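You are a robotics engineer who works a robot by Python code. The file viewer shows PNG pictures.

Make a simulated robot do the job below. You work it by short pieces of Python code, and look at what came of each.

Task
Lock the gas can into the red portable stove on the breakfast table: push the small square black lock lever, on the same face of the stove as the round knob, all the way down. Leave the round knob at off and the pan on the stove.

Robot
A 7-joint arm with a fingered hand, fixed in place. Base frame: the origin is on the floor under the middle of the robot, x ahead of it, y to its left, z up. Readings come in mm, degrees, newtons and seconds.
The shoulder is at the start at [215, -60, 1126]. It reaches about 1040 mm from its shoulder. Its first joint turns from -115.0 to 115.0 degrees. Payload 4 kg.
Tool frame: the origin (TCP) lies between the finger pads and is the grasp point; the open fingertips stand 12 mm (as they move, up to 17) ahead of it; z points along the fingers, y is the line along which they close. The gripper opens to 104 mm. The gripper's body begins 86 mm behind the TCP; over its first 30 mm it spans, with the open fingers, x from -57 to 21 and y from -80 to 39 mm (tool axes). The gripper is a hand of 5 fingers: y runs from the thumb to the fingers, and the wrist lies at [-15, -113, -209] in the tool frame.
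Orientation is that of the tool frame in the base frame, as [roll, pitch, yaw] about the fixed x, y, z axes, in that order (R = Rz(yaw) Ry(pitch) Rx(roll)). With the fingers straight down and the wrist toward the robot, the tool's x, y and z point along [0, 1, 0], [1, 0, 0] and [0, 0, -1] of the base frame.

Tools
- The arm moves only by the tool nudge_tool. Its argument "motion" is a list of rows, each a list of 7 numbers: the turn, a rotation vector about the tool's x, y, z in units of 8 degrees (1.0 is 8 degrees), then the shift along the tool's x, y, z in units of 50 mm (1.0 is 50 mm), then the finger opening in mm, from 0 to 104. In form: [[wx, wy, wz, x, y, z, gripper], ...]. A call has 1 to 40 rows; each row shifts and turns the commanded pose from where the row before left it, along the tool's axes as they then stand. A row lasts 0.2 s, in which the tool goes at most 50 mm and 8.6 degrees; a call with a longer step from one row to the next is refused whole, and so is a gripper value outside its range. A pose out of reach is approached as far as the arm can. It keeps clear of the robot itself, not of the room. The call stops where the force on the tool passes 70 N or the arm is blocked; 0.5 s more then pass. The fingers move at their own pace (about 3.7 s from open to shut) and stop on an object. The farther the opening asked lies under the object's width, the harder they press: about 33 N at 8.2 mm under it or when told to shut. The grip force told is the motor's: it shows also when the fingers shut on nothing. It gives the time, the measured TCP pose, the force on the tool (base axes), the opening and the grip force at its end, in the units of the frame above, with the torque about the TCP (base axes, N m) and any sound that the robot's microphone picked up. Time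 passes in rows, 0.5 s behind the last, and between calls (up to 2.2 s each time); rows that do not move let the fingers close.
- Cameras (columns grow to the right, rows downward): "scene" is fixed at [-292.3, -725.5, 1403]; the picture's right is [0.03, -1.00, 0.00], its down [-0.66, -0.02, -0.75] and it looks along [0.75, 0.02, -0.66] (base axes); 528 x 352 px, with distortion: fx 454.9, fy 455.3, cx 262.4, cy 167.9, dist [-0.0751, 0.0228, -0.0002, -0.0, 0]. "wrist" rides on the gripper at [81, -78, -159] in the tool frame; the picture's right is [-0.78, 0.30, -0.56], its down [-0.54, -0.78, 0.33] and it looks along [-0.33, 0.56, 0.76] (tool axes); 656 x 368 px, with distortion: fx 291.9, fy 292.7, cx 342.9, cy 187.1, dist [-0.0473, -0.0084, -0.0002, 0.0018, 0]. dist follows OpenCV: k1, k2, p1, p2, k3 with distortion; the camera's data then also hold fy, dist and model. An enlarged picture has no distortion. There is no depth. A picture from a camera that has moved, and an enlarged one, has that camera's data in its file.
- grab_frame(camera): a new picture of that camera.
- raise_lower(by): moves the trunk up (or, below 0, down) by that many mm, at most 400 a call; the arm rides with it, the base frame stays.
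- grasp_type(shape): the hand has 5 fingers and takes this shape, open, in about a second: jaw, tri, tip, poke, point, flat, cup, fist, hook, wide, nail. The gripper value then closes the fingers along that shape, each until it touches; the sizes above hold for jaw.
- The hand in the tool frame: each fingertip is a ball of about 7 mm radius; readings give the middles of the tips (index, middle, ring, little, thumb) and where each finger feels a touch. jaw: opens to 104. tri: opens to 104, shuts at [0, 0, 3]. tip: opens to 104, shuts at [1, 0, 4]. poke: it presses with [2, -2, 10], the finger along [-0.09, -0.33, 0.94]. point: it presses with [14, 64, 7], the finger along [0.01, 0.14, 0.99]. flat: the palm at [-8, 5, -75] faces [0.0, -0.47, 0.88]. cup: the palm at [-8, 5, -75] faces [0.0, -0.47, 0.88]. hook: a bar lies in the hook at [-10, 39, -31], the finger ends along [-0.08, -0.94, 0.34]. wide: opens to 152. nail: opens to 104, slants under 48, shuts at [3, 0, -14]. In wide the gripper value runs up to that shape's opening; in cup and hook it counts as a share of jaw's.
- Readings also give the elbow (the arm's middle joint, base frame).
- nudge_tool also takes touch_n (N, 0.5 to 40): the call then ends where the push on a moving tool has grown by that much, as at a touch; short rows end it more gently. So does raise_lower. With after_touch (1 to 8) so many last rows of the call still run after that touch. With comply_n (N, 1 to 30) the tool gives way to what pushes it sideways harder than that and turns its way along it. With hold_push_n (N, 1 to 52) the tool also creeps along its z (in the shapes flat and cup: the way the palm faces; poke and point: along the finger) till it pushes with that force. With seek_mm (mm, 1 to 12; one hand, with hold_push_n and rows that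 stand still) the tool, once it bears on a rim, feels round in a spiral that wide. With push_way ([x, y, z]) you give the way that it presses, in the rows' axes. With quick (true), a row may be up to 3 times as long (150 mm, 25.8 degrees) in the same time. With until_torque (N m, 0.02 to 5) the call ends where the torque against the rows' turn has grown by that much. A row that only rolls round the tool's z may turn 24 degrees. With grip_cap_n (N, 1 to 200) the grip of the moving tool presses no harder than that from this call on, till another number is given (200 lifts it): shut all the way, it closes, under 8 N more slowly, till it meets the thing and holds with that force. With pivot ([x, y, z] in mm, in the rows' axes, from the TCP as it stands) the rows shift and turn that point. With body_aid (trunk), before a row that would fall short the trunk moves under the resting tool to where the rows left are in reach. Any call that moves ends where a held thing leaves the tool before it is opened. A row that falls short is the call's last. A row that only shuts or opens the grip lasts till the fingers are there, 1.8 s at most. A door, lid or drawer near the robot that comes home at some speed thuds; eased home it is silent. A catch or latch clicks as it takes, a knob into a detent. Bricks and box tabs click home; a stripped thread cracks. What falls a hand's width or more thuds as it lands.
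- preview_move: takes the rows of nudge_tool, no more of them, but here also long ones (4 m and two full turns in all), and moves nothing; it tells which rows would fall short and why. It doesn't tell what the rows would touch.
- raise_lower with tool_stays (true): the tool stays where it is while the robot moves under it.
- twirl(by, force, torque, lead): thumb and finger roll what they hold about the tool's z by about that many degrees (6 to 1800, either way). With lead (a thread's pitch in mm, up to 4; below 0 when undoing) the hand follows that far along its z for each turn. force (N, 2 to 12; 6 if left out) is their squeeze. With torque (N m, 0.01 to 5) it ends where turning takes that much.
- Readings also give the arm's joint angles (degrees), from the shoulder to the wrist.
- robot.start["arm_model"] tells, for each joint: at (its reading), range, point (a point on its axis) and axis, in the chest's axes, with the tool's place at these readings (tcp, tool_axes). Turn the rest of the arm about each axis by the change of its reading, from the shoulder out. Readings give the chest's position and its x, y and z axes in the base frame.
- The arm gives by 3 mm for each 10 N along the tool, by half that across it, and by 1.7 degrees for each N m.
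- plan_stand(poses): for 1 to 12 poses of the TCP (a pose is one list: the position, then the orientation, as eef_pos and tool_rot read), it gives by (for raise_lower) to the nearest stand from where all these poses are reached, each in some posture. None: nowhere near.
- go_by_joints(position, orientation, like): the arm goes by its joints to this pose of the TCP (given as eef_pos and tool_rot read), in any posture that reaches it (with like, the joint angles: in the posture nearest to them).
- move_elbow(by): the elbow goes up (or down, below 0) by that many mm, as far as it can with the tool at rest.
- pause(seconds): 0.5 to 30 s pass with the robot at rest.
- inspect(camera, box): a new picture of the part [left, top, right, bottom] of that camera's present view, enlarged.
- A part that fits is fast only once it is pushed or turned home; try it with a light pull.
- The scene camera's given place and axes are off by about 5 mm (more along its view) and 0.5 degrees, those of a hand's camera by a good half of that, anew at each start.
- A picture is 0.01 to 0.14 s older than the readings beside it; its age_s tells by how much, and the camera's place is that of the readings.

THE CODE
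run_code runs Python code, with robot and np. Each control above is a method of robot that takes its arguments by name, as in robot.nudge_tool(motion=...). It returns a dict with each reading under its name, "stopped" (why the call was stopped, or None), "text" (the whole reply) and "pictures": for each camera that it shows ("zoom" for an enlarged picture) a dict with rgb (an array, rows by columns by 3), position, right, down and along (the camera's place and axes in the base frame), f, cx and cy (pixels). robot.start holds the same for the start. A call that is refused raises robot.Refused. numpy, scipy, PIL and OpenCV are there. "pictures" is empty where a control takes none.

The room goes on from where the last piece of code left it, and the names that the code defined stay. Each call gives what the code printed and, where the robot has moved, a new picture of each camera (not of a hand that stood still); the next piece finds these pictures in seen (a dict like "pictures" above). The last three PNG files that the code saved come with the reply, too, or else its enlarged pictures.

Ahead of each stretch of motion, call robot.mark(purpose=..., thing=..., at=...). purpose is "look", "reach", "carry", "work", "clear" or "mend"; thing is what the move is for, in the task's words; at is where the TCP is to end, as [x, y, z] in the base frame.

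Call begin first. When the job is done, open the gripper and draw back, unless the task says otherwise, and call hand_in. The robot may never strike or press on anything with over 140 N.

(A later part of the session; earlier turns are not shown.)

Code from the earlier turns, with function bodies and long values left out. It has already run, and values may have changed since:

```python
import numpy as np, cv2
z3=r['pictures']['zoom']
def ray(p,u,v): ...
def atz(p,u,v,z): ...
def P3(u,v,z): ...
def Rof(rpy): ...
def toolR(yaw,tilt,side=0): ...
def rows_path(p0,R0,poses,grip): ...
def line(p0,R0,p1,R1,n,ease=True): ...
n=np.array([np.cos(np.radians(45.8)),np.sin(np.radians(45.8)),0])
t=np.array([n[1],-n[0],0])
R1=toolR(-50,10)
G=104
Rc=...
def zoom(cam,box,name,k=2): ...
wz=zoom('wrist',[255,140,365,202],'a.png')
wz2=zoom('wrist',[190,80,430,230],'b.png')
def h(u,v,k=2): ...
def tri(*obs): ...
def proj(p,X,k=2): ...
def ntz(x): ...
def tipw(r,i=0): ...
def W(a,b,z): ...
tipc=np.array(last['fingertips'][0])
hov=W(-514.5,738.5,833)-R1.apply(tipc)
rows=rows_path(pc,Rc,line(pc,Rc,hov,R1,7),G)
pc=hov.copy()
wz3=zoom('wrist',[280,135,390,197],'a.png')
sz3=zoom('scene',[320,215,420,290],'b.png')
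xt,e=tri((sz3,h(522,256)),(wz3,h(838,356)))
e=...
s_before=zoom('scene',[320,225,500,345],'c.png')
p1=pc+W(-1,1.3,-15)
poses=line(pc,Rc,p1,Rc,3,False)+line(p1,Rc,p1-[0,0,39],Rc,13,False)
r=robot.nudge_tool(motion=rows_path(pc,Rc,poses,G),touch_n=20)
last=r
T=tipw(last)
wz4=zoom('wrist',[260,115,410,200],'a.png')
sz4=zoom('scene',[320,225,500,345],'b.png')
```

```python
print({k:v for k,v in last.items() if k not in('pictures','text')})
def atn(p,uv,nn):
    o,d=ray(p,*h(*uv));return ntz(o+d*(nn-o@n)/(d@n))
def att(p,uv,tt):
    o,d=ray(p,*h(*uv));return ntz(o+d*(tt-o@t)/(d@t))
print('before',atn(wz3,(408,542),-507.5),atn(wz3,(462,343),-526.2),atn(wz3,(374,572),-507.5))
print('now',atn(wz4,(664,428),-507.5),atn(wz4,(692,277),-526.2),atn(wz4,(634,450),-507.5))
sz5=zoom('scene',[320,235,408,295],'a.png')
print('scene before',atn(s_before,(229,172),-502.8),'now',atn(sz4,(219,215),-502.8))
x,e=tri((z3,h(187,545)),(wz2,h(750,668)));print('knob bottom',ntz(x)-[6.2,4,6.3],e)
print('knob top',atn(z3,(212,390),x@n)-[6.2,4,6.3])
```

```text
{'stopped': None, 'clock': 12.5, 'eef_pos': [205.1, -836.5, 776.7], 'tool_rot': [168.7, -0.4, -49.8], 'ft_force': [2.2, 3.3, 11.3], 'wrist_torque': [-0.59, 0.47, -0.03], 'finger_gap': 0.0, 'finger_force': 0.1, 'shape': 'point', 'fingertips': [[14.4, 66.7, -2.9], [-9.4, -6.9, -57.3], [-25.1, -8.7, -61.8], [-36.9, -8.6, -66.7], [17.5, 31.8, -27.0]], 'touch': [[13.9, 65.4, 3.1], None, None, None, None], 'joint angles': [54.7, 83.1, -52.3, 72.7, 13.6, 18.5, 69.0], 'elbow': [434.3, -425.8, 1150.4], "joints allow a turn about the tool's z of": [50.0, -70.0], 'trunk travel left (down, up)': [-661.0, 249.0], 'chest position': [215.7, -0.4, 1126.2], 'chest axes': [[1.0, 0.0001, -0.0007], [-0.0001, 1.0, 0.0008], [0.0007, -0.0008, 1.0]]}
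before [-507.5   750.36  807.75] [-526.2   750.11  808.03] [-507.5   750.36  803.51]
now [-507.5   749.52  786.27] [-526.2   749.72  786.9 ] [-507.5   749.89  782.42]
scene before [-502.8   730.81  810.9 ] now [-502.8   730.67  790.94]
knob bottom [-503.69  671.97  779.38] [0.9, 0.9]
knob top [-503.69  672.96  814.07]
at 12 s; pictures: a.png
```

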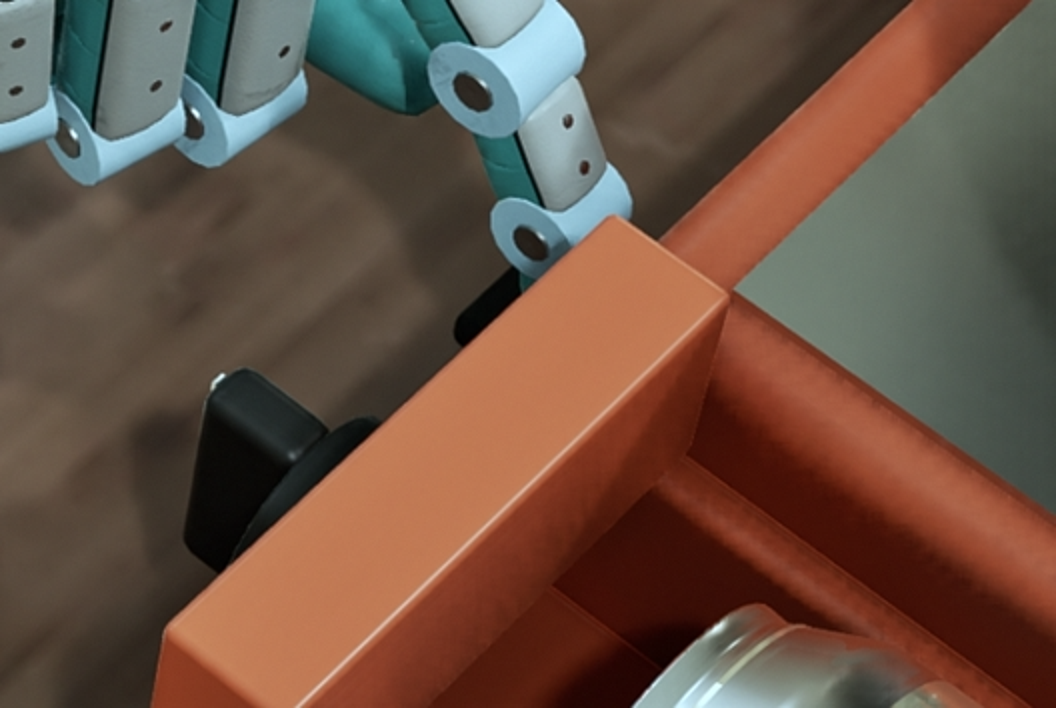

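```python
pc=poses[-1][0].copy()
p2=pc+W(2,0,-7)
robot.mark(purpose='work',thing='lock lever of the stove',at=[float(x) for x in p2])
poses=line(pc,Rc,p2,Rc,4,False)
r=robot.nudge_tool(motion=rows_path(pc,Rc,poses,G),touch_n=14);print(r['text']);last=r
T=tipw(last);print(ntz(T))
wz6=zoom('wrist',[260,115,410,200],'a.png')
sz6=zoom('scene',[320,235,408,295],'b.png')
```

```text
clock: 13.8
eef_pos: [207.3, -838.1, 774.2]
tool_rot: [167.8, -0.6, -50.0]
ft_force: [0.0, 3.7, 18.2]
wrist_torque: [-1.0, 0.72, -0.1]
finger_gap: 0.0
finger_force: 0.1
shape: point
fingertips: [[14.4, 66.7, -2.9], [-9.4, -6.9, -57.3], [-25.1, -8.7, -61.8], [-36.9, -8.6, -66.7], [17.5, 31.8, -27.0]]
touch: [[13.4, 65.2, 2.7], -, -, -, -]
joint angles: [54.0, 84.1, -53.3, 72.7, 13.8, 18.2, 70.3]
elbow: [439.3, -422.3, 1145.3]
joints allow a turn about the tool's z of: [60.0, -70.0]
trunk travel left (down, up): [-661.0, 249.0]
chest position: [215.5, -0.1, 1126.2]
chest axes: [[1.0, 0.0, -0.0006], [0.0, 1.0, 0.0005], [0.0006, -0.0005, 1.0]]
[-522.01  740.53  791.28]
at 14 s; pictures: scene, wrist, a.png, b.png
```

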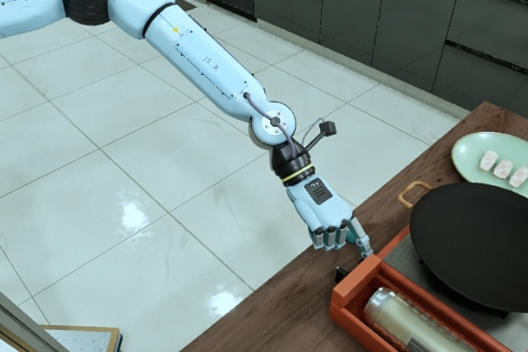

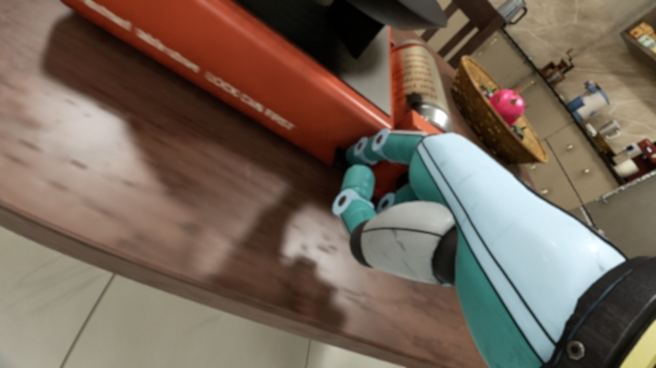

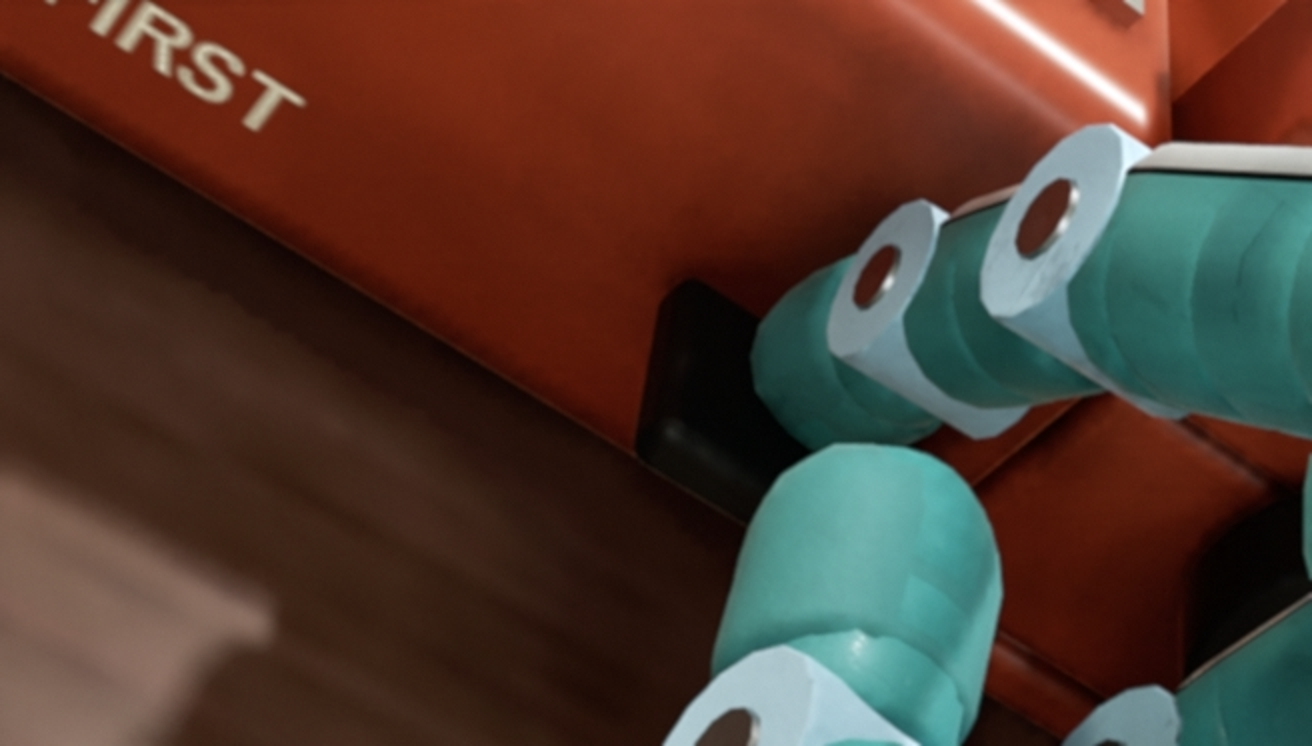

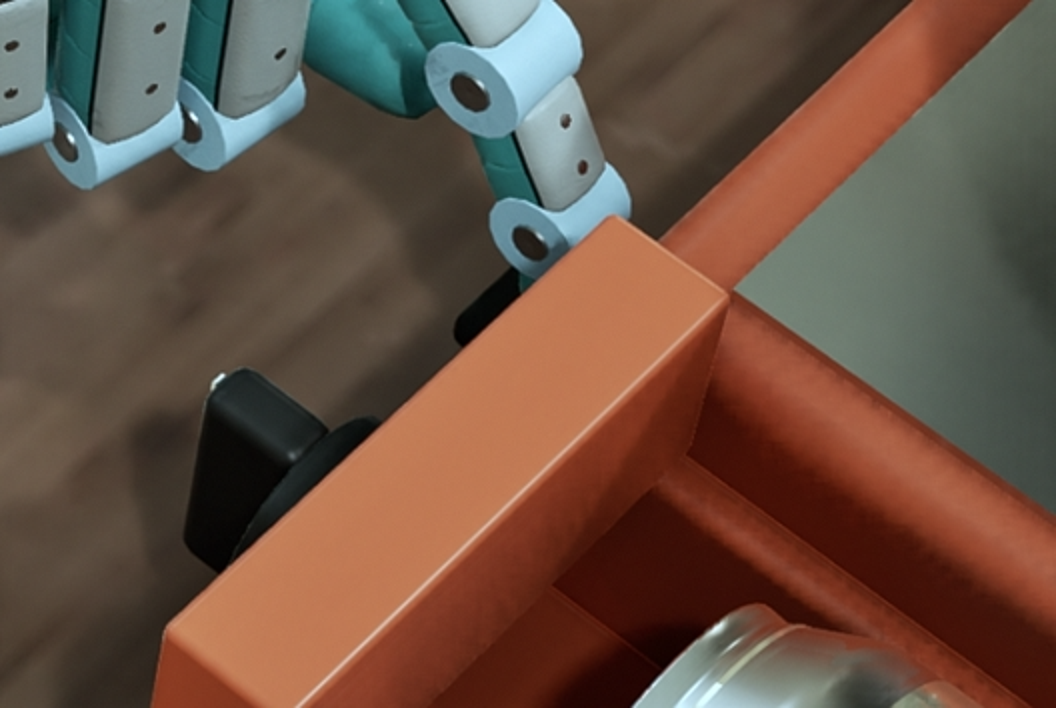

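```python
print(atn(z3,(475,236),-502.8),atn(sz6,(454,332),-502.8))
pc=p2.copy()
offs=[(1,8),(4,20),(11,36),(23,56),(40,78),(60,100),(80,120),(97,136),(108,146),(112,150)]
poses=[(pc+W(a,0,b),Rc) for a,b in offs]
robot.mark(purpose='clear',thing='lock lever of the stove',at=[float(x) for x in poses[-1][0]])
r=robot.nudge_tool(motion=rows_path(pc,Rc,poses,G));print(r['text']);last=r;pc=poses[-1][0]
wz7=zoom('wrist',[215,110,375,200],'a.png')
sz7=zoom('scene',[320,235,408,295],'b.png')
sz8=zoom('scene',[264,130,528,352],'c.png')
```

```text
[-502.8   730.46  810.63] [-502.8  730.7  788.4]
clock: 16.4
eef_pos: [286.8, -754.7, 913.2]
tool_rot: [170.0, 0.1, -49.8]
ft_force: [-0.3, -0.7, 0.3]
wrist_torque: [-0.02, -0.03, -0.04]
finger_gap: 96.1
finger_force: 0.0
shape: point
fingertips: [[13.8, 63.5, 0.0], [-9.4, -6.9, -57.3], [-25.1, -8.7, -61.8], [-36.9, -8.6, -66.7], [17.5, 31.8, -27.0]]
joint angles: [39.2, 65.2, -55.7, 92.4, 9.2, 22.1, 67.7]
elbow: [497.5, -335.4, 1286.8]
joints allow a turn about the tool's z of: [130.0, -90.0]
trunk travel left (down, up): [-661.0, 249.0]
chest position: [215.8, -0.9, 1126.1]
chest axes: [[1.0, 0.0001, -0.0008], [-0.0001, 1.0, 0.0012], [0.0008, -0.0012, 1.0]]
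at 16 s; pictures: scene, wrist, a.png, b.png, c.png
```

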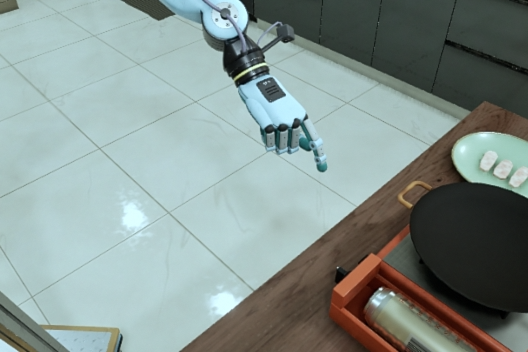

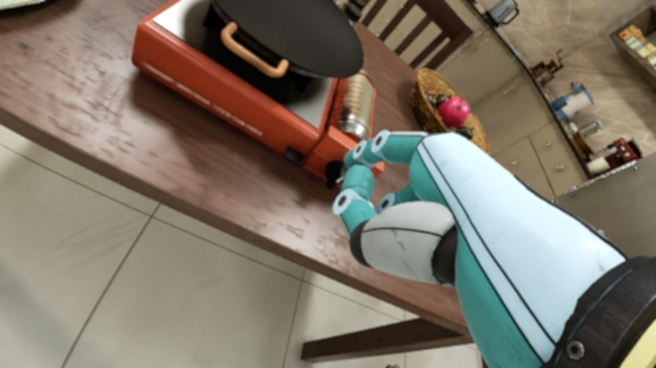

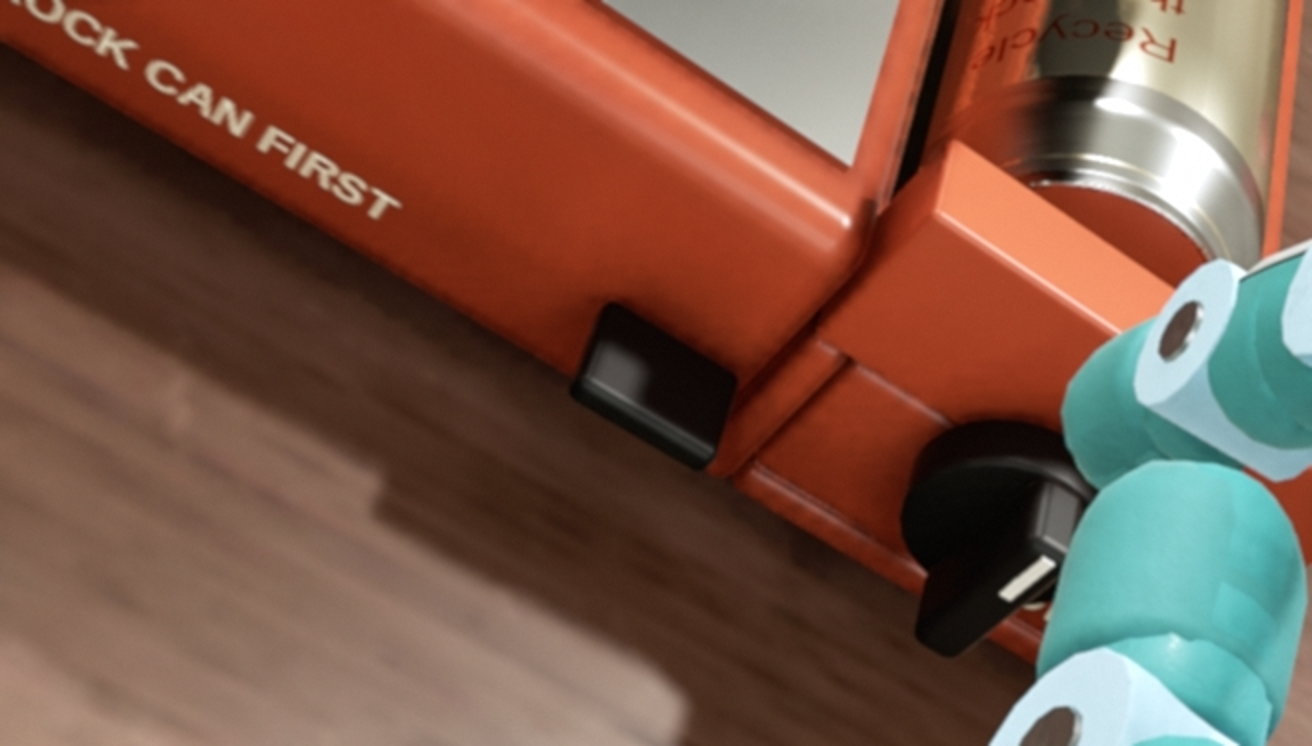

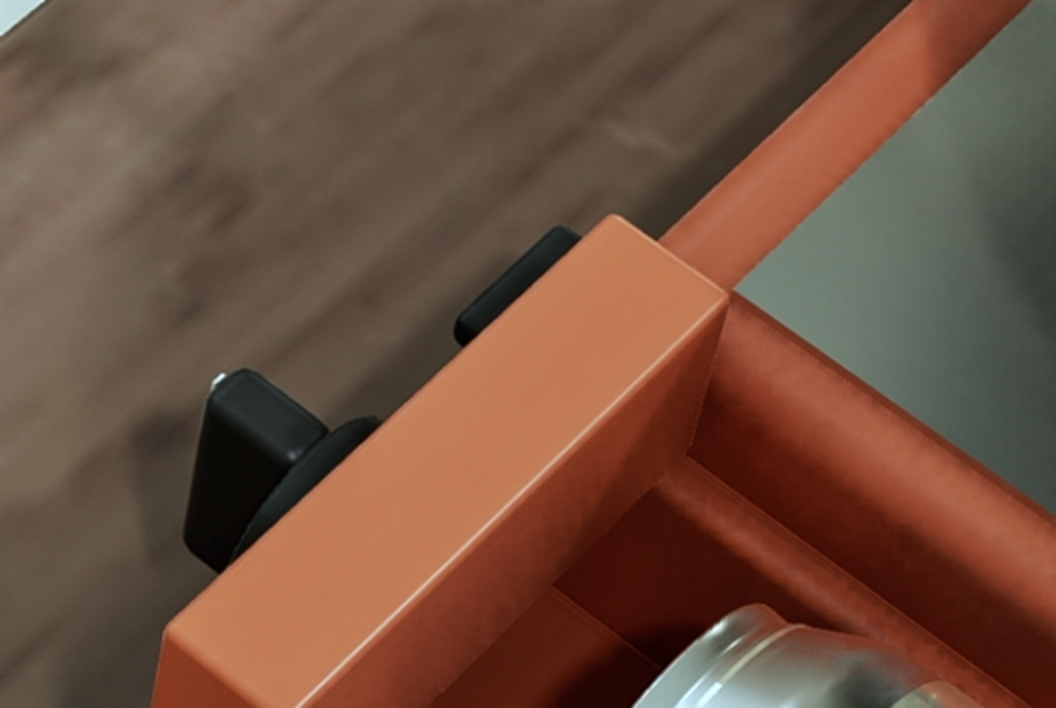

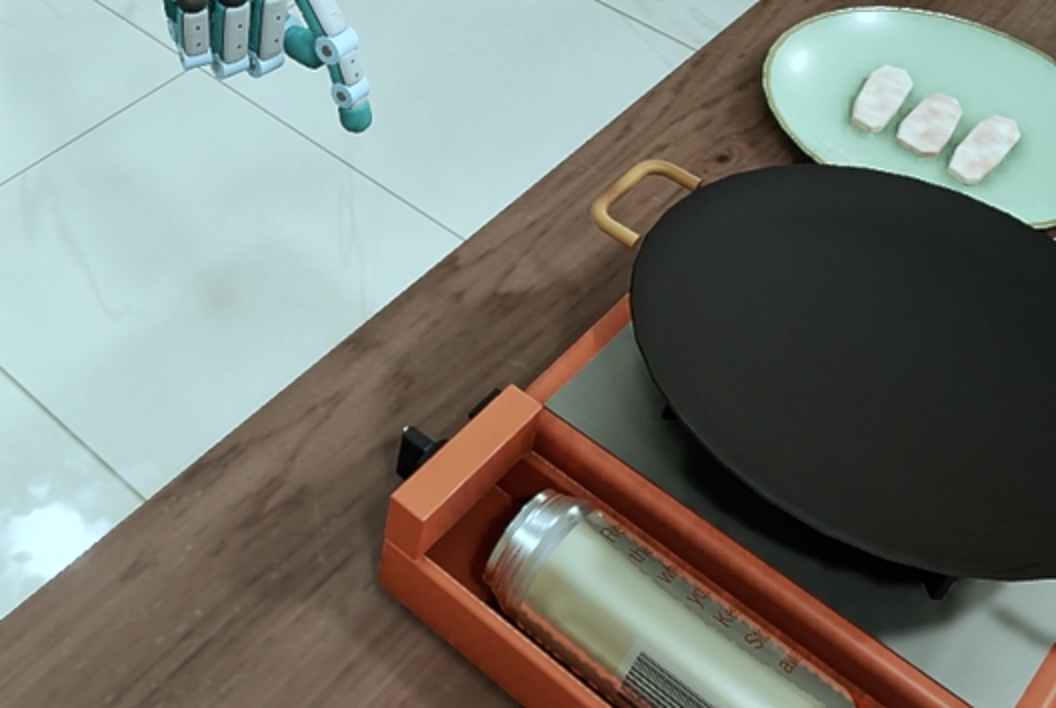

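Request:
hand_in()

```text
Handed in.
```

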